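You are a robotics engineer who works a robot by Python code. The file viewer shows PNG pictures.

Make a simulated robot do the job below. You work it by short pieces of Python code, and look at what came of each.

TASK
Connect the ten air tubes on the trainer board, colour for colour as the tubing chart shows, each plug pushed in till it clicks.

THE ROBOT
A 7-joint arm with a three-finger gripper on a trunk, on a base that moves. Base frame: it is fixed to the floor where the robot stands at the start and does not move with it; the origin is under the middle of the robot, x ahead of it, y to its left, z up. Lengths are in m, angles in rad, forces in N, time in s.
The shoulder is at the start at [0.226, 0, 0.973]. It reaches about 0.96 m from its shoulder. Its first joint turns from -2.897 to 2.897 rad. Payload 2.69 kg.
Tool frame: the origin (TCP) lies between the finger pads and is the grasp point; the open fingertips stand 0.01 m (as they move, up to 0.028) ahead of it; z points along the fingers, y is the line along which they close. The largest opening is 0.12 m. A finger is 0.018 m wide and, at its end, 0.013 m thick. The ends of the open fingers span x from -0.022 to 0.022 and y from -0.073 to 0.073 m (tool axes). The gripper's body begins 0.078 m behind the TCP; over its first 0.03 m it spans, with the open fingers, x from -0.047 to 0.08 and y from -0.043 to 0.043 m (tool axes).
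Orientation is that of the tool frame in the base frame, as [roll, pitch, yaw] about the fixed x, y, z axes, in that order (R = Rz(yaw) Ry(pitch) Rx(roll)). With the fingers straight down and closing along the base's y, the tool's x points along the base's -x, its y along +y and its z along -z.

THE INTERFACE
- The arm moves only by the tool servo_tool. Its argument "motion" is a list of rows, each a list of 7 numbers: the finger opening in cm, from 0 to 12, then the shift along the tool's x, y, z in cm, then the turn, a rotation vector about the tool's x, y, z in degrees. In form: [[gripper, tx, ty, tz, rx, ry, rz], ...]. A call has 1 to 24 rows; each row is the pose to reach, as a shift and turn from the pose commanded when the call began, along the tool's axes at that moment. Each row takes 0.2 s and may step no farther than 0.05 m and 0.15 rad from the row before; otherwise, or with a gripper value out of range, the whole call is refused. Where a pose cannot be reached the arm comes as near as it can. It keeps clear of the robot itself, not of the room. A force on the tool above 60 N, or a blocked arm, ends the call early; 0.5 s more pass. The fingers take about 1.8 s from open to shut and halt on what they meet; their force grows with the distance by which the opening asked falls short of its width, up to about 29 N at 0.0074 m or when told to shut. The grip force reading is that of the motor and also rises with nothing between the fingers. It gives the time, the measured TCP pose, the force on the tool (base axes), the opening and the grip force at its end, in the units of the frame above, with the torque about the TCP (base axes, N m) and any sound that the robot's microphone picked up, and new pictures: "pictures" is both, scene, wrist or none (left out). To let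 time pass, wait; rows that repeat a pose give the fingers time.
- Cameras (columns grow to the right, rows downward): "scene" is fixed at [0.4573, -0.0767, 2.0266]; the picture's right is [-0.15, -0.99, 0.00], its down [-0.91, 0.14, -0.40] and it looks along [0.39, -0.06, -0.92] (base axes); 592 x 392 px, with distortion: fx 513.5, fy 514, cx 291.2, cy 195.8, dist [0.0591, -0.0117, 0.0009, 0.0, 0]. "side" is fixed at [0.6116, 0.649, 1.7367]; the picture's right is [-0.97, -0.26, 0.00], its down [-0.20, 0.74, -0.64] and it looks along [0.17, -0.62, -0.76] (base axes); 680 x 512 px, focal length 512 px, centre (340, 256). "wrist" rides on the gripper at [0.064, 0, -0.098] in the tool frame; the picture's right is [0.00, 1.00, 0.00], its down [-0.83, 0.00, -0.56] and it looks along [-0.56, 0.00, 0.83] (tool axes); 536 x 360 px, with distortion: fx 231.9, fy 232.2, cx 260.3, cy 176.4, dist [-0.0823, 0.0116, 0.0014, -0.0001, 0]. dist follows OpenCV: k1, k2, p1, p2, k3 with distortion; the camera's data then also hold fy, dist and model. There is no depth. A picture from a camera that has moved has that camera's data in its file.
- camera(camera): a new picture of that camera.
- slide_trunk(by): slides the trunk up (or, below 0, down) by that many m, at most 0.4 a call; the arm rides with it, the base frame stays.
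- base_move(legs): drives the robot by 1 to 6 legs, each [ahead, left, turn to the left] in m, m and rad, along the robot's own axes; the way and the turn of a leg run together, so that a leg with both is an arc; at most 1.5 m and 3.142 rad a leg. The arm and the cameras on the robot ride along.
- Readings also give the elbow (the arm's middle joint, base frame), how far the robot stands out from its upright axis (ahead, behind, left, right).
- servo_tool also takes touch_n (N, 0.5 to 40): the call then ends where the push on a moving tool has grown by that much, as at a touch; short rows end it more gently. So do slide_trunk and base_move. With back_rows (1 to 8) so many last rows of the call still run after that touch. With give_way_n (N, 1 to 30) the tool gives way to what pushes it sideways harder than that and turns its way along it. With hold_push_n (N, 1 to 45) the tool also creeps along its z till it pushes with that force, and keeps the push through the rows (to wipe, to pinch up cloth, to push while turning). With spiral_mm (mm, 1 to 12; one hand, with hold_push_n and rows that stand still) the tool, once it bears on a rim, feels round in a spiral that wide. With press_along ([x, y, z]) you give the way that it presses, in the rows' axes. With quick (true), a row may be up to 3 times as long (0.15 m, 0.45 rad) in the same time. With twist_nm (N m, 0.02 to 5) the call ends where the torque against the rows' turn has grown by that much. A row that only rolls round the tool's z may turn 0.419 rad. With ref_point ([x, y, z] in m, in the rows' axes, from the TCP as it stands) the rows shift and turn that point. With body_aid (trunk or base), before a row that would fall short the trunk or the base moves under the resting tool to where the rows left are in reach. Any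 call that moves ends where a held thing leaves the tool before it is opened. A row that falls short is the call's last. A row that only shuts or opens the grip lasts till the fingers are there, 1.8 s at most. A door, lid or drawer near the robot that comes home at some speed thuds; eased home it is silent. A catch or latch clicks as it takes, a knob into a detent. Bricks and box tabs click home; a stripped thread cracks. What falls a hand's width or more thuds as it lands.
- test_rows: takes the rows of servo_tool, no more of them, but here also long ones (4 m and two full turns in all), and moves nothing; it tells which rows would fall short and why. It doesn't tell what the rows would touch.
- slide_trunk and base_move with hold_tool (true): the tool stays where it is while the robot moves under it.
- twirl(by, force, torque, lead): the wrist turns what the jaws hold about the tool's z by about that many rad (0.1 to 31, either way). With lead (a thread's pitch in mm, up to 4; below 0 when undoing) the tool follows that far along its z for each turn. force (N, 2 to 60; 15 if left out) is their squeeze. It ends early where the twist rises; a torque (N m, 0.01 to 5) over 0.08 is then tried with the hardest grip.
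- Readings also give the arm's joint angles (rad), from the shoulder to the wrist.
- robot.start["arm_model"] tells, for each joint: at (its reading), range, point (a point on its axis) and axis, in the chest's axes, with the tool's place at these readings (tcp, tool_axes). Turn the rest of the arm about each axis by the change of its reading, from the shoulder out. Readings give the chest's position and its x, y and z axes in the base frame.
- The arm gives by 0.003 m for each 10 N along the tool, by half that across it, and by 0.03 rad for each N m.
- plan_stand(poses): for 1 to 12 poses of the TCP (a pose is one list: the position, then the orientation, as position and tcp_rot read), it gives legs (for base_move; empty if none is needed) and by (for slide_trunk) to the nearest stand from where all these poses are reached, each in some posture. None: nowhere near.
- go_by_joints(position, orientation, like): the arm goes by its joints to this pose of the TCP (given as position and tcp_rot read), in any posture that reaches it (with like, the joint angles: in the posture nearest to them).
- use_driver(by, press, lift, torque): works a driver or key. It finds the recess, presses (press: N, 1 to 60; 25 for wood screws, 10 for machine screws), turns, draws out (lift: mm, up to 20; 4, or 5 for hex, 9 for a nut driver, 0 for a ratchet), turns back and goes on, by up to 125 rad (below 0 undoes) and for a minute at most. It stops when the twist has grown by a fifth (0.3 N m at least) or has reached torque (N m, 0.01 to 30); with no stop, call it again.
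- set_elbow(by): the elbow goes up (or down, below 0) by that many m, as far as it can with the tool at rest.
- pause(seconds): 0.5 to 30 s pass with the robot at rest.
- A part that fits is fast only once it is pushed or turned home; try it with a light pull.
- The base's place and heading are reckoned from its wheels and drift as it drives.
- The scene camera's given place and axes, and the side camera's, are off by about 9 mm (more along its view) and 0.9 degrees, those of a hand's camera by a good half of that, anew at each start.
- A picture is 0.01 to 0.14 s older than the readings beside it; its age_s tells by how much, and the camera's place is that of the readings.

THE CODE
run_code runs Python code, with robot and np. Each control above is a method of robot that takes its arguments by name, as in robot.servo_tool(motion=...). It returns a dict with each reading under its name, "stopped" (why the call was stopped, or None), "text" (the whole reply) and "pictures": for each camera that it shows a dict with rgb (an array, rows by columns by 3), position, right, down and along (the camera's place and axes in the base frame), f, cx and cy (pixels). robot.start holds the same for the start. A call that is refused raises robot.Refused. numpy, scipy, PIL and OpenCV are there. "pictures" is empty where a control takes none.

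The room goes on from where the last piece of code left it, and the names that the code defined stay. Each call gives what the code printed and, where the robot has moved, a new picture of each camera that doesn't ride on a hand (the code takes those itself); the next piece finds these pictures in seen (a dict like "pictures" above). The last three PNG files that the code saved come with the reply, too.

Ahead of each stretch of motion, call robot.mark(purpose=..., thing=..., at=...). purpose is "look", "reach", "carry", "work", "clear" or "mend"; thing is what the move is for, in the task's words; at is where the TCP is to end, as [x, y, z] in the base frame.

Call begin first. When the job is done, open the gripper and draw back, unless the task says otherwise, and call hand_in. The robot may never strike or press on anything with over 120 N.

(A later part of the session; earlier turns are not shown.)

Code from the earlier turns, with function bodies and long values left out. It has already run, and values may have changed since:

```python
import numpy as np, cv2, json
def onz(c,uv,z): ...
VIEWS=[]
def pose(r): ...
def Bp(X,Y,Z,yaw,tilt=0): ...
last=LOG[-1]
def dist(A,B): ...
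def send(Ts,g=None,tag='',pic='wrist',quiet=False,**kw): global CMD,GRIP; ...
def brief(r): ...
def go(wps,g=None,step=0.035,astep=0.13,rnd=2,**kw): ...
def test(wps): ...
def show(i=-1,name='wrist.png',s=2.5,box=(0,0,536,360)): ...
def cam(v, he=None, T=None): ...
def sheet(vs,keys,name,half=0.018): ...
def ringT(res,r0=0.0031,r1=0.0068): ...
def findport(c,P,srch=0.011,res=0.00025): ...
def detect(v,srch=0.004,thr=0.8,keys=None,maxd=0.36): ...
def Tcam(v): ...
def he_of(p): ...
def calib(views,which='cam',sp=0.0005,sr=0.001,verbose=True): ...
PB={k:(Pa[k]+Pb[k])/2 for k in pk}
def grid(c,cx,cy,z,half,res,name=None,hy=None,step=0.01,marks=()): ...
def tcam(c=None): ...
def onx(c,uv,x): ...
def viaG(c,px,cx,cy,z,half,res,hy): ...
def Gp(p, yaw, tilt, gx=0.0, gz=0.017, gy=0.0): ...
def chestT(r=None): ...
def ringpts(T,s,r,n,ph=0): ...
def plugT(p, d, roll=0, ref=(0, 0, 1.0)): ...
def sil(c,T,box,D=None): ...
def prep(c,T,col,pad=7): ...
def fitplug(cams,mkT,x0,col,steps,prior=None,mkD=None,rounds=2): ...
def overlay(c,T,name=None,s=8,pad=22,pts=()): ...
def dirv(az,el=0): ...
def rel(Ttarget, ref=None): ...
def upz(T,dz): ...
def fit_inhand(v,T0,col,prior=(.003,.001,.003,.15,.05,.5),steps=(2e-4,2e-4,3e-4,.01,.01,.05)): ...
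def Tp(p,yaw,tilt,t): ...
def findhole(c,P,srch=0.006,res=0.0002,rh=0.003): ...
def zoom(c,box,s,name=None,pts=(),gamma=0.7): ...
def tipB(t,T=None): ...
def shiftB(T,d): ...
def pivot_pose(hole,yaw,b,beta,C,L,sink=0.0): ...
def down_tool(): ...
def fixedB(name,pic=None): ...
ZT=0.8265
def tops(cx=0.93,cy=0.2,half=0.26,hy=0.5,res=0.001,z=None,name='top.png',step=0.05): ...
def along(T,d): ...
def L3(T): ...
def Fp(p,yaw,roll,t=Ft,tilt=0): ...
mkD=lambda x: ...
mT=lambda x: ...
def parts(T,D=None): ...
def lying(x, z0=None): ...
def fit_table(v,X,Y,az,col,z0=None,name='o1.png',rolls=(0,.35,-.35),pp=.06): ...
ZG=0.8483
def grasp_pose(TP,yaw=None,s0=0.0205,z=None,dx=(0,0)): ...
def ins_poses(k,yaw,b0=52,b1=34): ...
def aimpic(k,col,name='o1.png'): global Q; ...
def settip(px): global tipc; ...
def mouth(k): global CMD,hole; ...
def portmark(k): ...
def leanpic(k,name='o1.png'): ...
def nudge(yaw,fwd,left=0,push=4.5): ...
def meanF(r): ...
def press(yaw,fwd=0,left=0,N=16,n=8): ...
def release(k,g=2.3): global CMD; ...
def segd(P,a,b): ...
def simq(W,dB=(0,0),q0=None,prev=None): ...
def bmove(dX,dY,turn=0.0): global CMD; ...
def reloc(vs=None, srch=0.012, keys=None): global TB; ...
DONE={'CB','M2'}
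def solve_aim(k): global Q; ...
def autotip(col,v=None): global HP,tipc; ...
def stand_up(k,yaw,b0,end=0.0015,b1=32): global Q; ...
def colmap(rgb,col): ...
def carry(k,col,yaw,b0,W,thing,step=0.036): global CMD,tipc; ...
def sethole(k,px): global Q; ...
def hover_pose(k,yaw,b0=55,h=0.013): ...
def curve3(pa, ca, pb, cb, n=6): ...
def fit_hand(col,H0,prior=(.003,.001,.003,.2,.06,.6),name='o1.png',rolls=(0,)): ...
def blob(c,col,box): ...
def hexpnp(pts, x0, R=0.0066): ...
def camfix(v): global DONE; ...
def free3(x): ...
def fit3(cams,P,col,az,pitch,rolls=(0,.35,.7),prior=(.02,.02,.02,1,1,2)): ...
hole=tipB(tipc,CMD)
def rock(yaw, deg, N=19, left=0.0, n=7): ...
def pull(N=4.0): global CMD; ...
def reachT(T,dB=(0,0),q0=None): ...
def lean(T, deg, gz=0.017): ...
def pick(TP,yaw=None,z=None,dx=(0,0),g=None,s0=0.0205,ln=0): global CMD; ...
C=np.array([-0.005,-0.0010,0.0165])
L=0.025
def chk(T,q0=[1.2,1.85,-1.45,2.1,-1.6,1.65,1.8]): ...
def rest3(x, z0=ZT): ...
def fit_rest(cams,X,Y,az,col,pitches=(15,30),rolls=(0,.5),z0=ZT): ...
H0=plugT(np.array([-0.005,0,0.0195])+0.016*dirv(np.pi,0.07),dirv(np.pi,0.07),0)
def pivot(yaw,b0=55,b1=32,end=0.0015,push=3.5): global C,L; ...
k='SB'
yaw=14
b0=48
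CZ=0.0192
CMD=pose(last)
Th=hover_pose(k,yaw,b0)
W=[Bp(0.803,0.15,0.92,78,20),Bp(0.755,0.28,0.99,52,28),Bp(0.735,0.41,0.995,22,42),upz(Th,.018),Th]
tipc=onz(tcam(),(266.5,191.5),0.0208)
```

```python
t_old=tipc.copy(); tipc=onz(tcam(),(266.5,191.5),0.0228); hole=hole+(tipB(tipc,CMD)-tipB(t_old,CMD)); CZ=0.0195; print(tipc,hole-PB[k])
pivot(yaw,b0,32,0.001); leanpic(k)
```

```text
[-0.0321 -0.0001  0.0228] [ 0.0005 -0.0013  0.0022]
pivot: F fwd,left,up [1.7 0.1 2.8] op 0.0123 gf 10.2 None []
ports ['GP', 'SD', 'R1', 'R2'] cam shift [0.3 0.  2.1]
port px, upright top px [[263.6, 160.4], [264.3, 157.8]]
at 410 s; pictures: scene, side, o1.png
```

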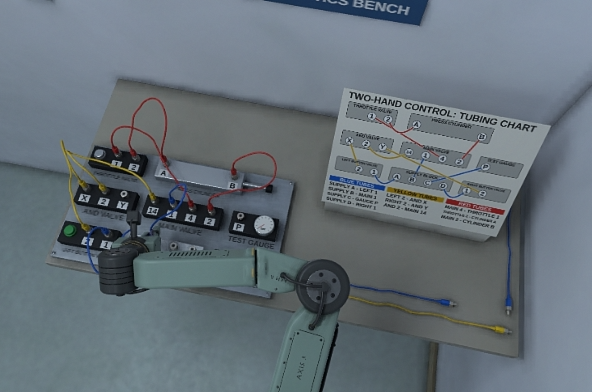

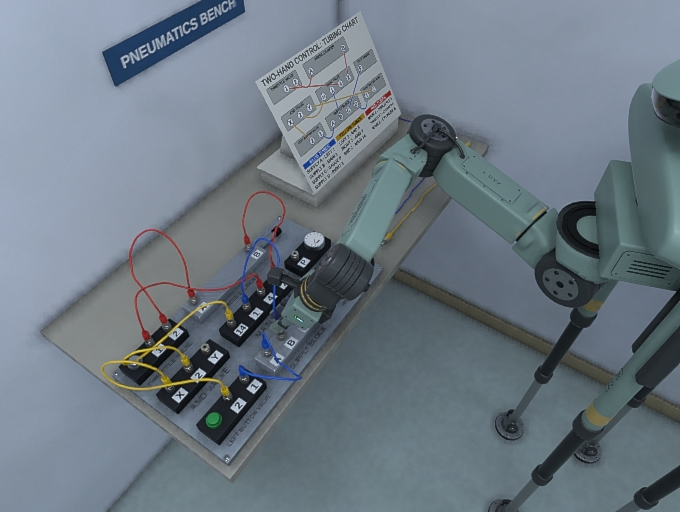

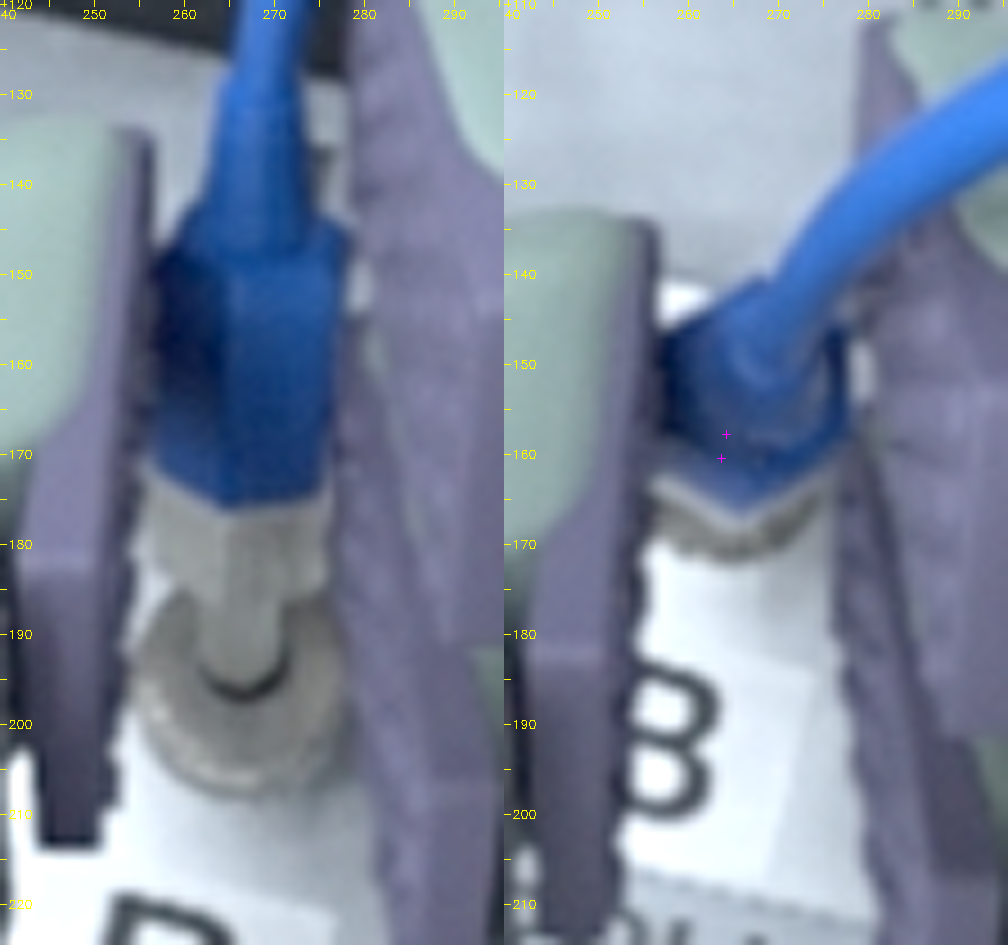

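```python
r=nudge(yaw,-0.0021,0.0010); leanpic(k)
```

```text
t 411.4 B [0.7521 0.4377 0.9271] F [ 1.4 -1.3  3.8] M [ 0.   -0.1  -0.01] op 0.012 gf 11.1 q [ 0.56  1.84 -1.45  2.01 -1.84  1.56  1.57] err [ 0. -0.  0.] [-0.  0. -0.]
   >> None | ['mean force: [0.78, -0.9, 3.98]']
ports ['GP', 'SD', 'R1', 'R2'] cam shift [ 0.9 -1.2  0.2]
port px, upright top px [[265.0, 158.7], [266.1, 155.5]]
at 411 s; pictures: scene, side, o1.png
```

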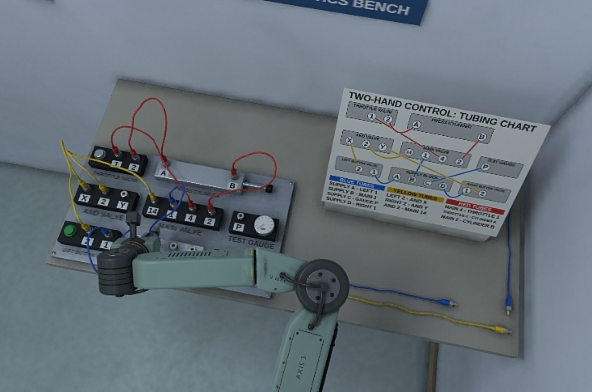

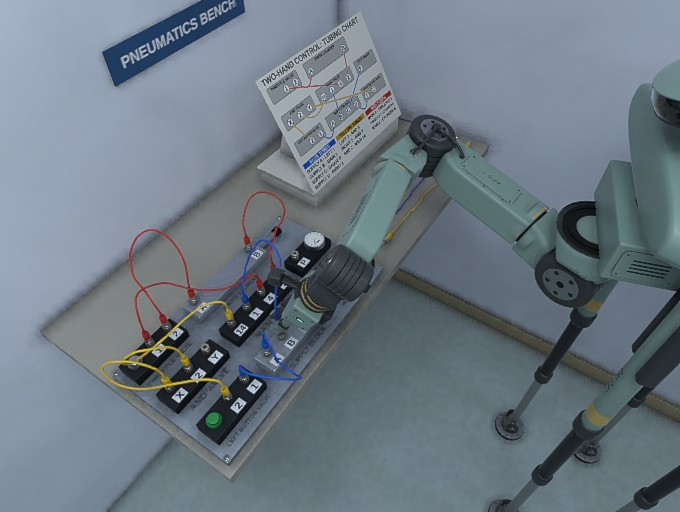

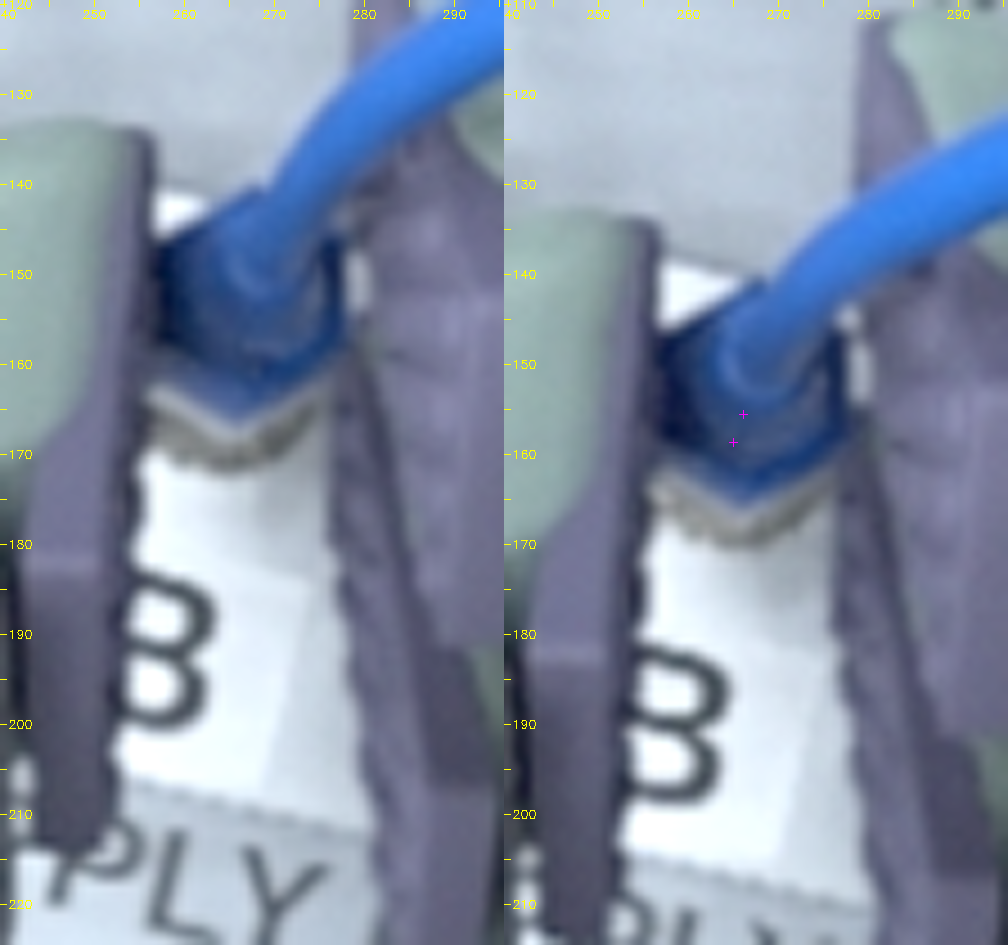

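```python
ok=press(yaw,-0.0009,0.0001,N=17)
if ok: print(pull())
leanpic(k); show(name='w1.png',s=2)
```

```text
t 414.6 B [0.7511 0.4374 0.9185] F [ 2.3  0.7 16.2] M [ 0.01 -0.27  0.01] op 0.012 gf 28.7 q [ 0.56  1.83 -1.47  2.03 -1.87  1.55  1.58] err [ 0. -0. -0.] [-0.  0. -0.]
   >> None | ['mean force: [1.47, -0.21, 16.55]', 'heard: snap']
sank mm 8.6 C over port 16.9
pull F [ 0.1 -0.4 -5.8] rise mm 1.6 []
True
ports ['SD', 'R1', 'R2'] cam shift [ 0.6  1.4 -0.2]
port px, upright top px [[265.5, 156.6], [266.8, 154.0]]
at 416 s; pictures: scene, side, o1.png, w1.png
```

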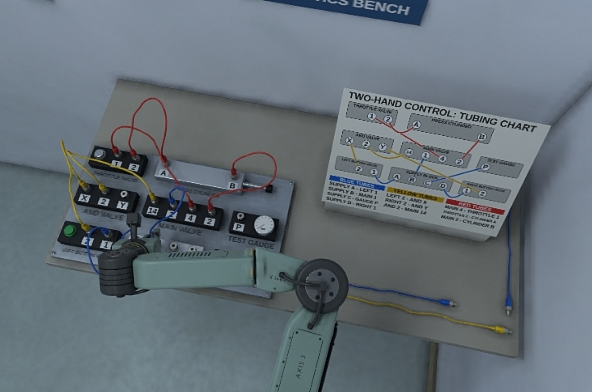

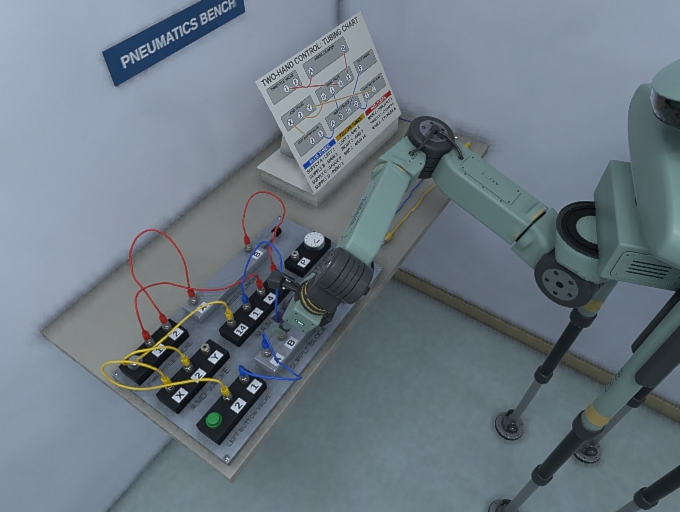

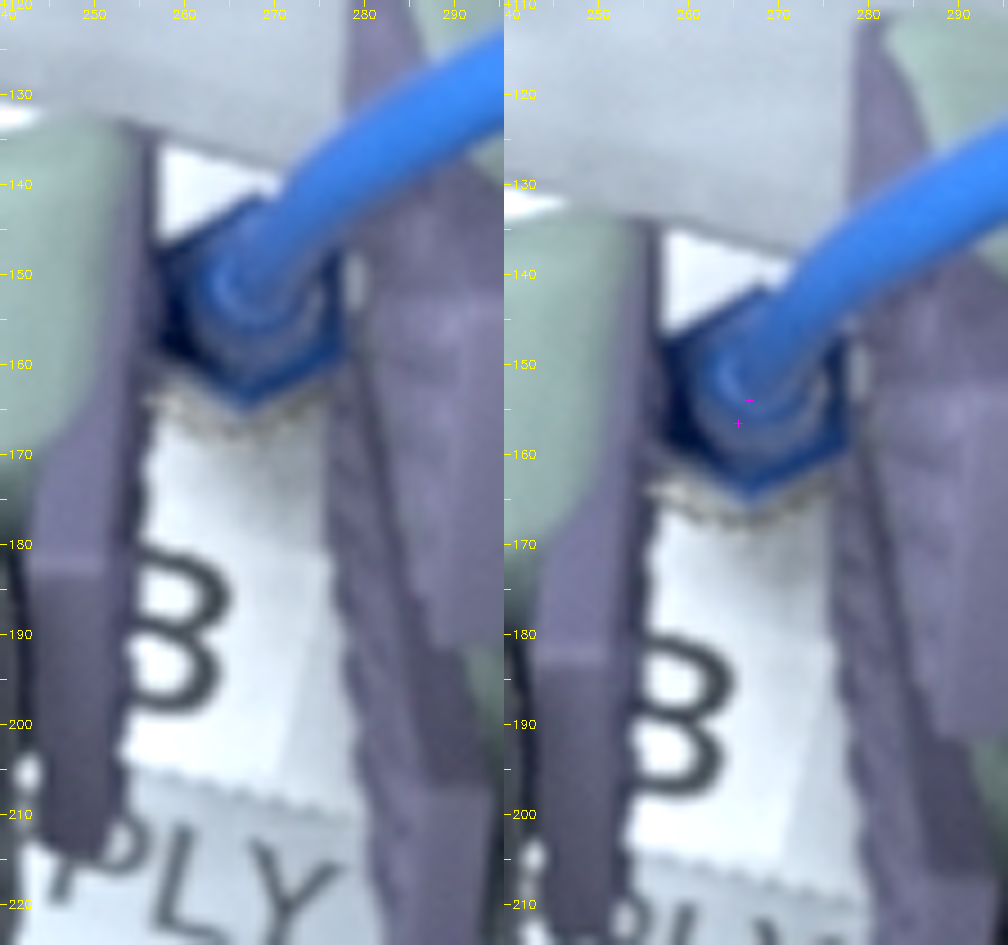

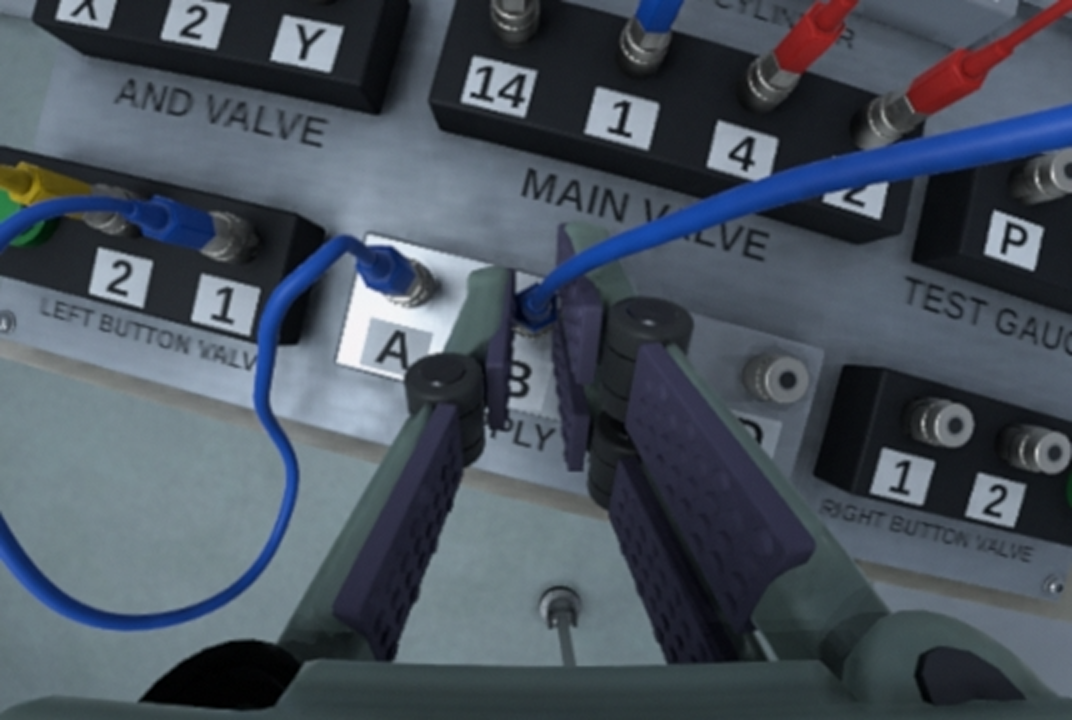

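```python
DONE.add(k); CZ=0.0165
v=[u for u in VIEWS if u['tag']=='stand'][-1]; c=cam(v)
zoom(c,(370,50,480,310),4,'o1.png')
for px in [(389,67),(414,140),(438,225)]: print('floor',np.round(onz(c,px,0.0),3))
for px in [(400,66),(425,140),(449,225)]: print('top',[np.round(onz(c,px,z),3) for z in (0.06,0.1)])
cs=fixedB('scene'); print([np.round(onz(cs,px,ZT),3) for px in [(518,350),(523,350),(519,240),(524,240)]], np.round(onz(cs,(429,370),0),3))
zoom(cs,(400,190,560,392),5,'o2.png',gamma=.8)
```

```text
floor [ 0.812 -0.435  0.   ]
floor [ 0.427 -0.445  0.   ]
floor [-0.048 -0.449  0.   ]
top [array([ 0.79, -0.45,  0.06]), array([ 0.784, -0.422,  0.1  ])]
top [array([ 0.418, -0.459,  0.06 ]), array([ 0.425, -0.431,  0.1  ])]
top [array([-0.035, -0.466,  0.06 ]), array([-0.011, -0.438,  0.1  ])]
[array([ 0.693, -0.413,  0.826]), array([ 0.696, -0.424,  0.826]), array([ 0.955, -0.412,  0.826]), array([ 0.958, -0.423,  0.826])] [ 0.719 -0.43   0.   ]
at 416 s; pictures: o1.png, o2.png
```

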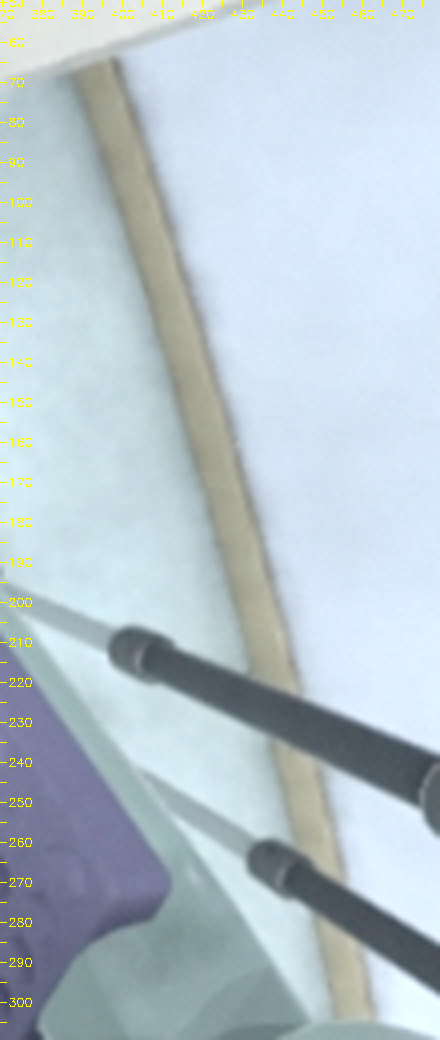

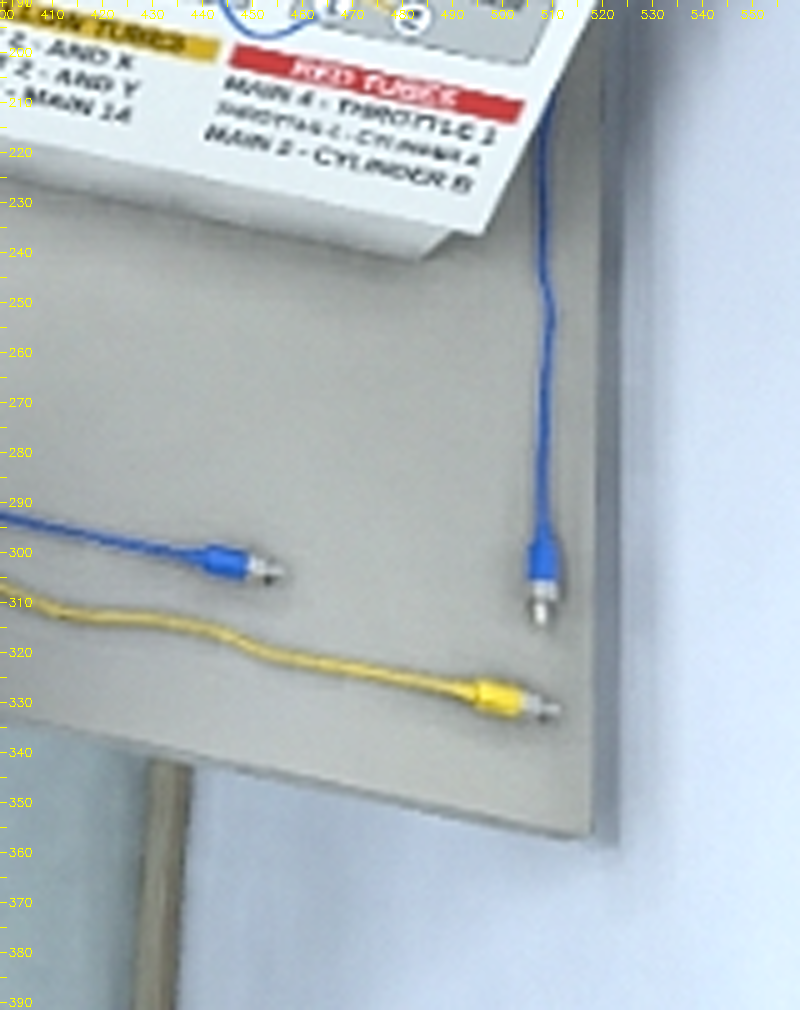

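```python
release(k)
Th=lean(Bp(0.801,-0.384,0.887,0),-6)
W=[along(CMD,[-0.012,0,-.05]),Bp(0.69,0.36,1.0,10,20),Bp(0.72,0.05,1.01,0,5),lean(Bp(0.79,-0.33,0.99,0),-6),lean(Bp(0.80,-0.38,0.93,0),-6),Th]
simq(W); test(W)
robot.mark(purpose='reach',thing='blue tube by the wall, front plug',at=L3(Bp(0.801,-0.386,ZG,0)))
go(W,g=2.1,step=0.043,astep=0.145,tag='hover'); show(name='w1.png',s=2)
TP=fit_table(VIEWS[-1],0.797,-0.388,180,'b',rolls=(0,),pp=.02)
```

```text
[ 0.57  1.87 -1.36  2.09 -1.77  1.64  1.61] 0.0 elbow [0.68 0.05 1.13] wrist [0.59 0.4  1.16] chart gap 0.272
[ 0.74  1.93 -1.2   2.08 -1.43  1.71  1.56] 0.0 elbow [ 0.65 -0.01  1.16] wrist [0.61 0.35 1.22] chart gap 0.292
[ 1.59  1.92 -1.12  2.06 -1.12  1.72  0.93] 0.0 elbow [ 0.47 -0.22  1.16] wrist [0.7  0.05 1.24] chart gap 0.256
[ 1.68  1.92 -1.5   1.19 -1.37  1.75 -0.14] 0.0 elbow [ 0.44 -0.23  1.15] wrist [ 0.79 -0.3   1.22] chart gap 0.179
[ 1.63  1.84 -1.59  1.04 -1.43  1.66 -0.26] 0.0 elbow [ 0.46 -0.23  1.11] wrist [ 0.8  -0.35  1.16] chart gap 0.142
[ 1.65  1.78 -1.62  1.07 -1.47  1.6  -0.24] 0.0 elbow [ 0.46 -0.24  1.09] wrist [ 0.8  -0.36  1.12] chart gap 0.12
every row is in reach
t 421.3 B [ 0.7973 -0.3842  0.8852] F [-0.8  0.2 -0.3] M [-0.02  0.   -0.01] op 0.0209 gf 0.0 q [ 1.66  1.72 -1.52  1.08 -1.57  1.67 -0.23] err [-3.7  1.8  1.9] [ 0.24 -0.3   0.13]
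plug body [ 0.802  -0.3951] az 179.9 pitch 1.8 roll 6.3 e 0.013 collar [ 0.786  -0.3951  0.8328]
at 421 s; pictures: scene, side, w1.png, o1.png
```

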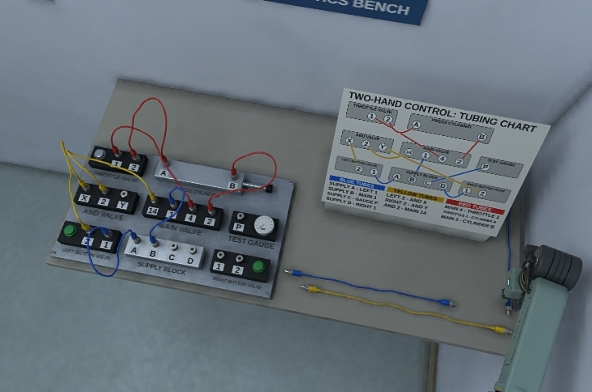

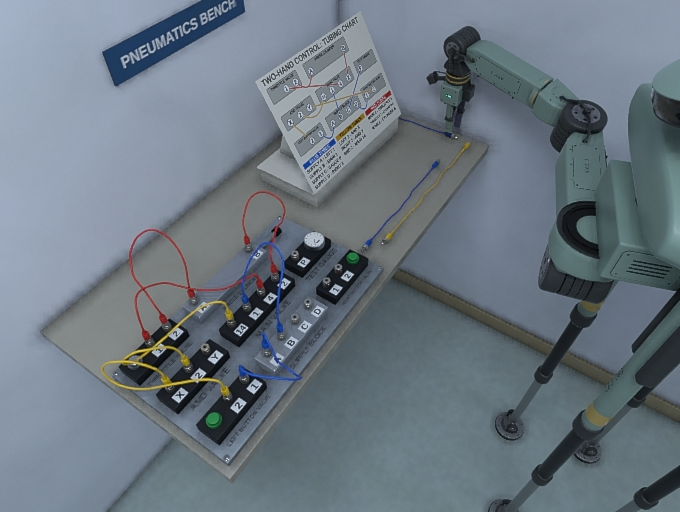

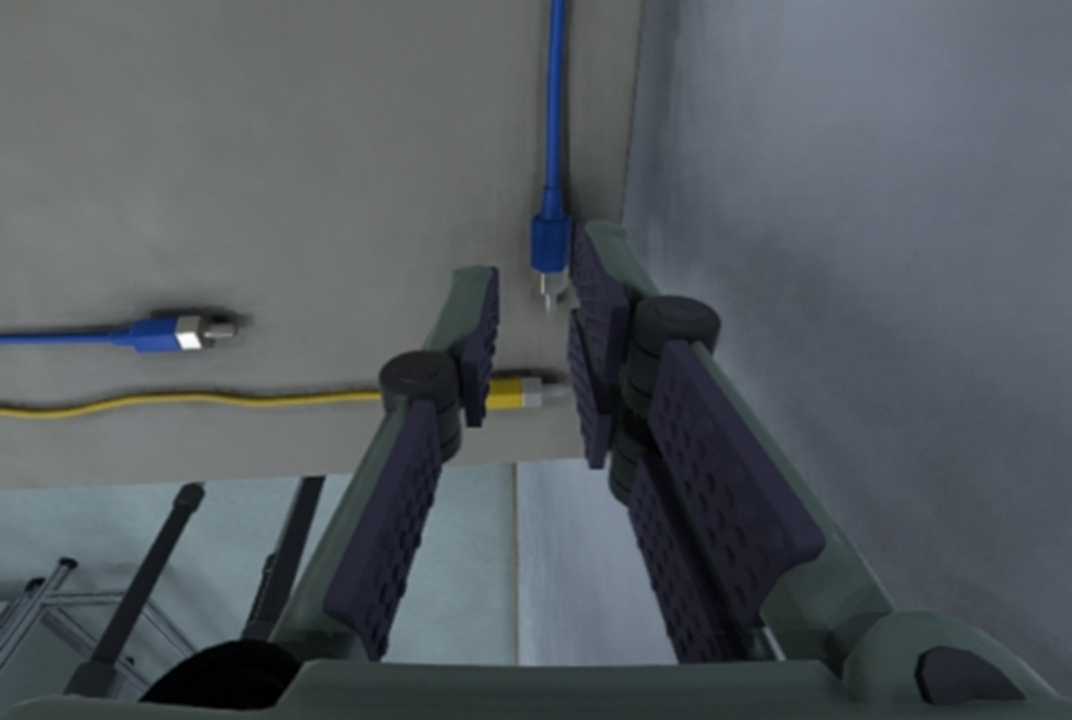

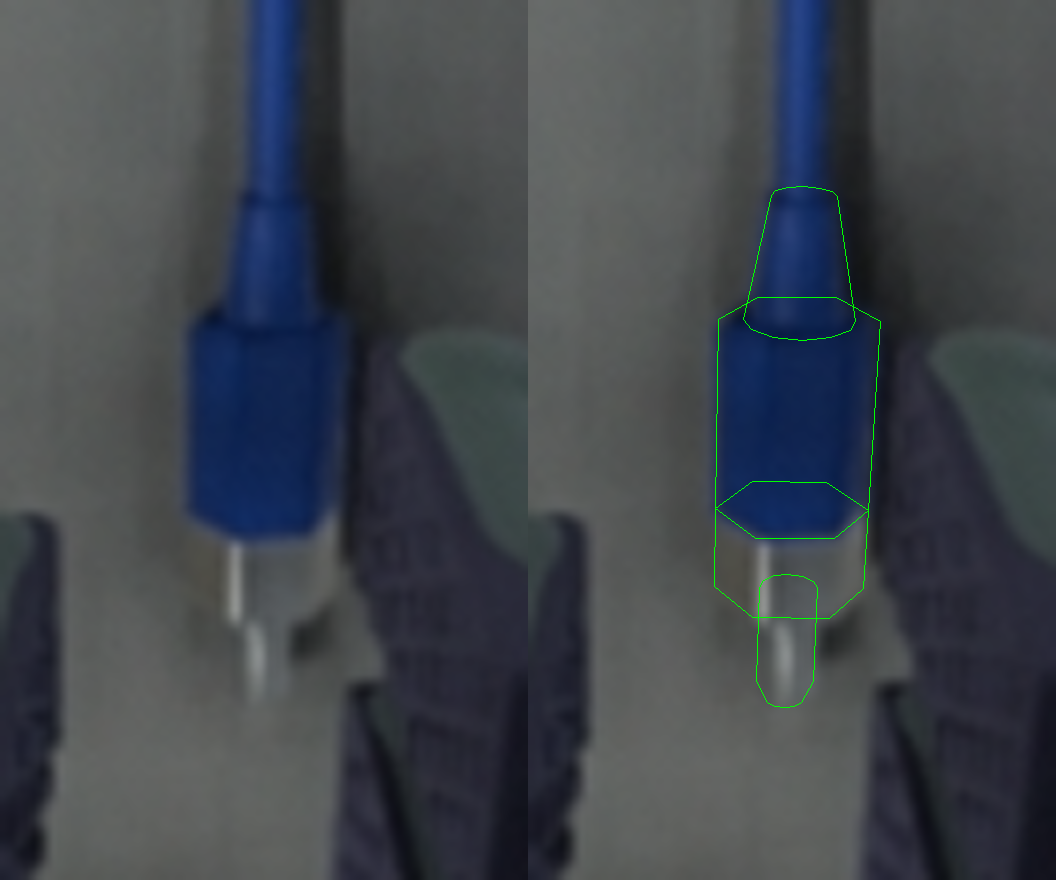

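```python
ok=pick(TP,ln=-4.5,s0=0.021); print(ok); show(name='w2.png',s=5,box=(200,90,340,230))
if ok:
    k='GP'; yaw=-18
    Wc=[lean(Bp(0.78,-0.385,0.91,0),-5),lean(Bp(0.65,-0.34,1.085,-5),-3),Bp(0.755,-0.14,1.06,-45,5),Bp(0.825,0.09,1.01,-55,22),Bp(0.84,0.245,0.985,-30,42)]
    simq(Wc)
    carry(k,'b',yaw,48,Wc,'blue tube plug to gauge port P')
```

```text
down: stopped True dz mm -0.0 F [0.4 0.8 0.4]
t 425.6 B [ 0.809  -0.3909  0.8497] F [0.6 0.6 0.6] M [ 0.   -0.03  0.02] op 0.014 gf 14.3 q [ 1.62  1.67 -1.54  1.   -1.58  1.62 -0.27] err [ 0.3 -0.4 -0. ] [-0.   -0.01  0.11]
   >> None | ['mean force: [-0.09, -0.04, 0.15]']
True
[ 1.7   1.81 -1.59  1.12 -1.43  1.64 -0.25] 0.0 elbow [ 0.44 -0.24  1.11] wrist [ 0.78 -0.36  1.14] chart gap 0.11
[ 2.04  2.04 -1.31  1.36 -1.19  1.89 -0.13] 0.0 elbow [ 0.33 -0.23  1.19] wrist [ 0.65 -0.33  1.32] chart gap 0.198
[ 1.77  2.   -1.21  1.67 -1.17  1.81  1.15] 0.0 elbow [ 0.41 -0.22  1.18] wrist [ 0.74 -0.13  1.29] chart gap 0.251
[ 1.2   2.01 -1.34  1.84 -1.44  1.81  1.95] 0.0 elbow [ 0.57 -0.13  1.18] wrist [0.77 0.16 1.23] chart gap 0.177
[ 0.83  1.99 -1.47  1.97 -1.81  1.8   1.95] 0.0 elbow [ 0.64 -0.03  1.17] wrist [0.7  0.32 1.16] chart gap 0.186
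t 432.7 B [0.8689 0.2552 0.9284] F [ 0.8 -0.5  0.2] M [ 0.02  0.01 -0.01] op 0.014 gf 14.7 q [ 0.84  1.92 -1.6   2.05 -2.07  1.63  1.88] err [-1.2  1.9 -0.6] [-0.14 -0.04 -0.06]
tipc [-30.8  -1.1  16. ] px [265.1 196.5] slant 1.3 e 0.029
others {} 
hole [-0.2  1.6] score 0.61
at 433 s; pictures: scene, side, w2.png, w1.png, o1.png
```

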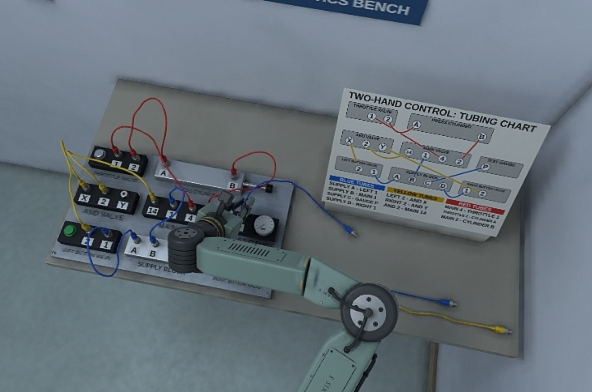

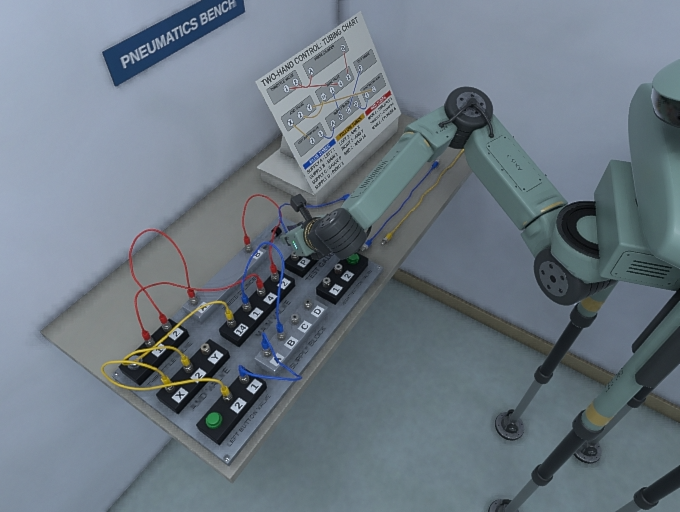

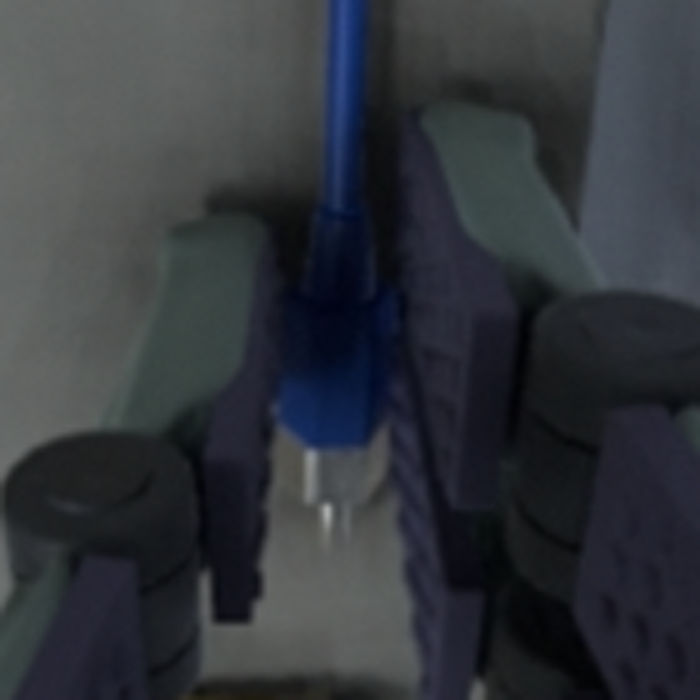

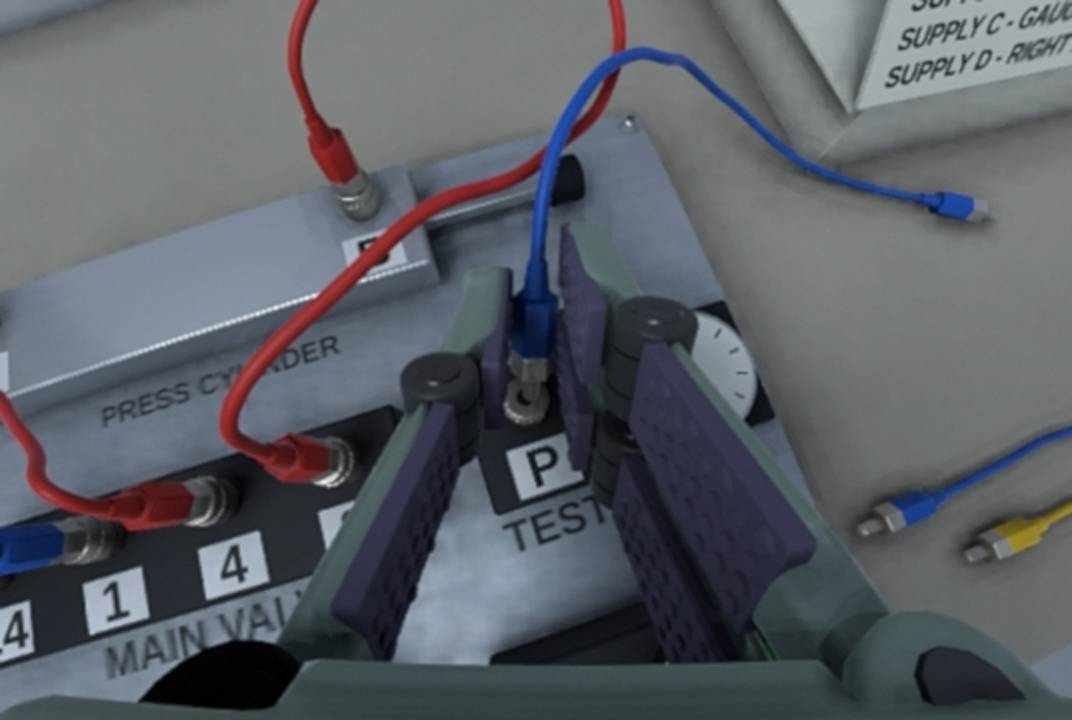

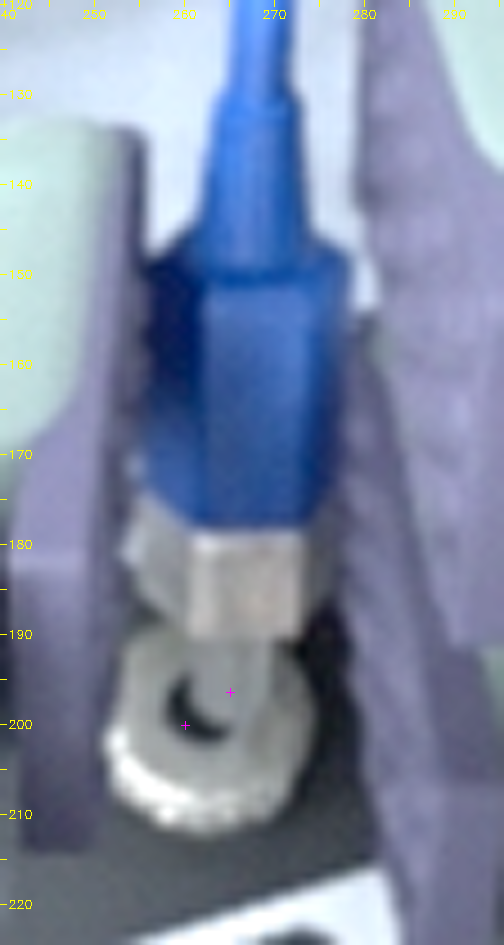

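```python
tipc=onz(tcam(),(265,196),0.0172); CZ=0.0172; sethole(k,(262.6,197.9))
VIEWS[-1]['ports']={}
print(stand_up(k,yaw,48,end=0.0006))
```

```text
hole [ 0.7 -0.5  0. ]
cam shift [-0.7  0.5 -0. ] to go [  0.9   1.2 -11. ]
mouth: stopped True tip over port top mm -1.0 F [0.4 0.4 0.4] []
pivot: F fwd,left,up [2.2 0.1 3.6] op 0.0119 gf 11.0 None []
ports ['R1'] cam shift [-2.9 -0.1  0.4]
port px, upright top px [[264.6, 162.5], [265.6, 160.1]]
True
at 437 s; pictures: scene, side, o1.png
```

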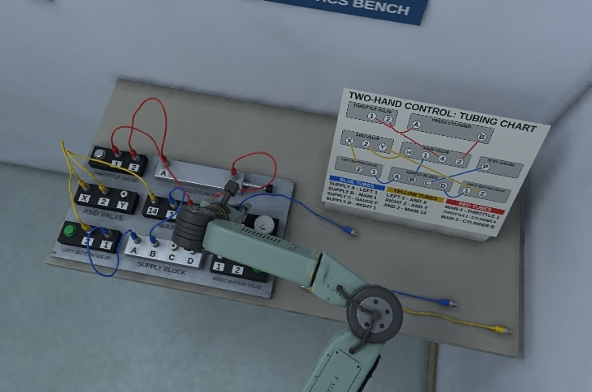

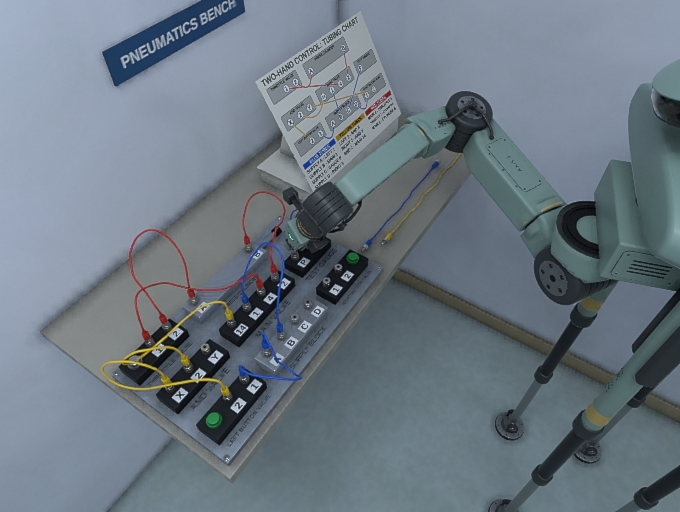

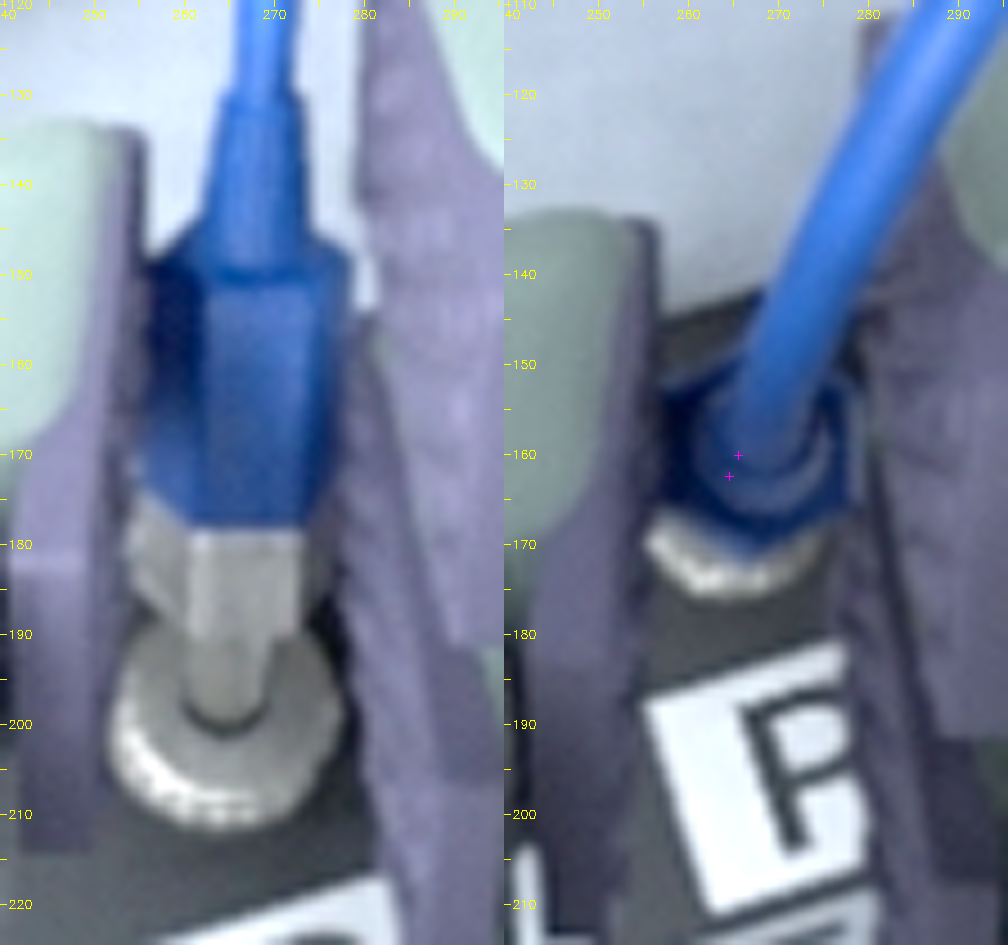

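```python
ok=press(yaw,-0.001,0.0006,N=17)
if ok: print(pull())
show(name='w1.png',s=2)
tops(0.87,0.05,0.10,0.15,res=0.0003,z=ZT+0.006,step=0.02)
```

```text
t 439.2 B [0.859  0.2612 0.916 ] F [ 4.4 -1.6 16.4] M [-0.09 -0.32  0.  ] op 0.0119 gf 29.3 q [ 0.85  1.86 -1.52  1.94 -1.85  1.61  1.74] err [-0.  0. -0.] [ 0.  0. -0.]
   >> None | ['mean force: [3.02, -2.75, 10.89]', 'heard: snap']
sank mm 7.2 C over port 16.3
pull F [ 2.  -0.2 -4.3] rise mm 0.5 []
True
at 440 s; pictures: scene, side, w1.png, top.png
```

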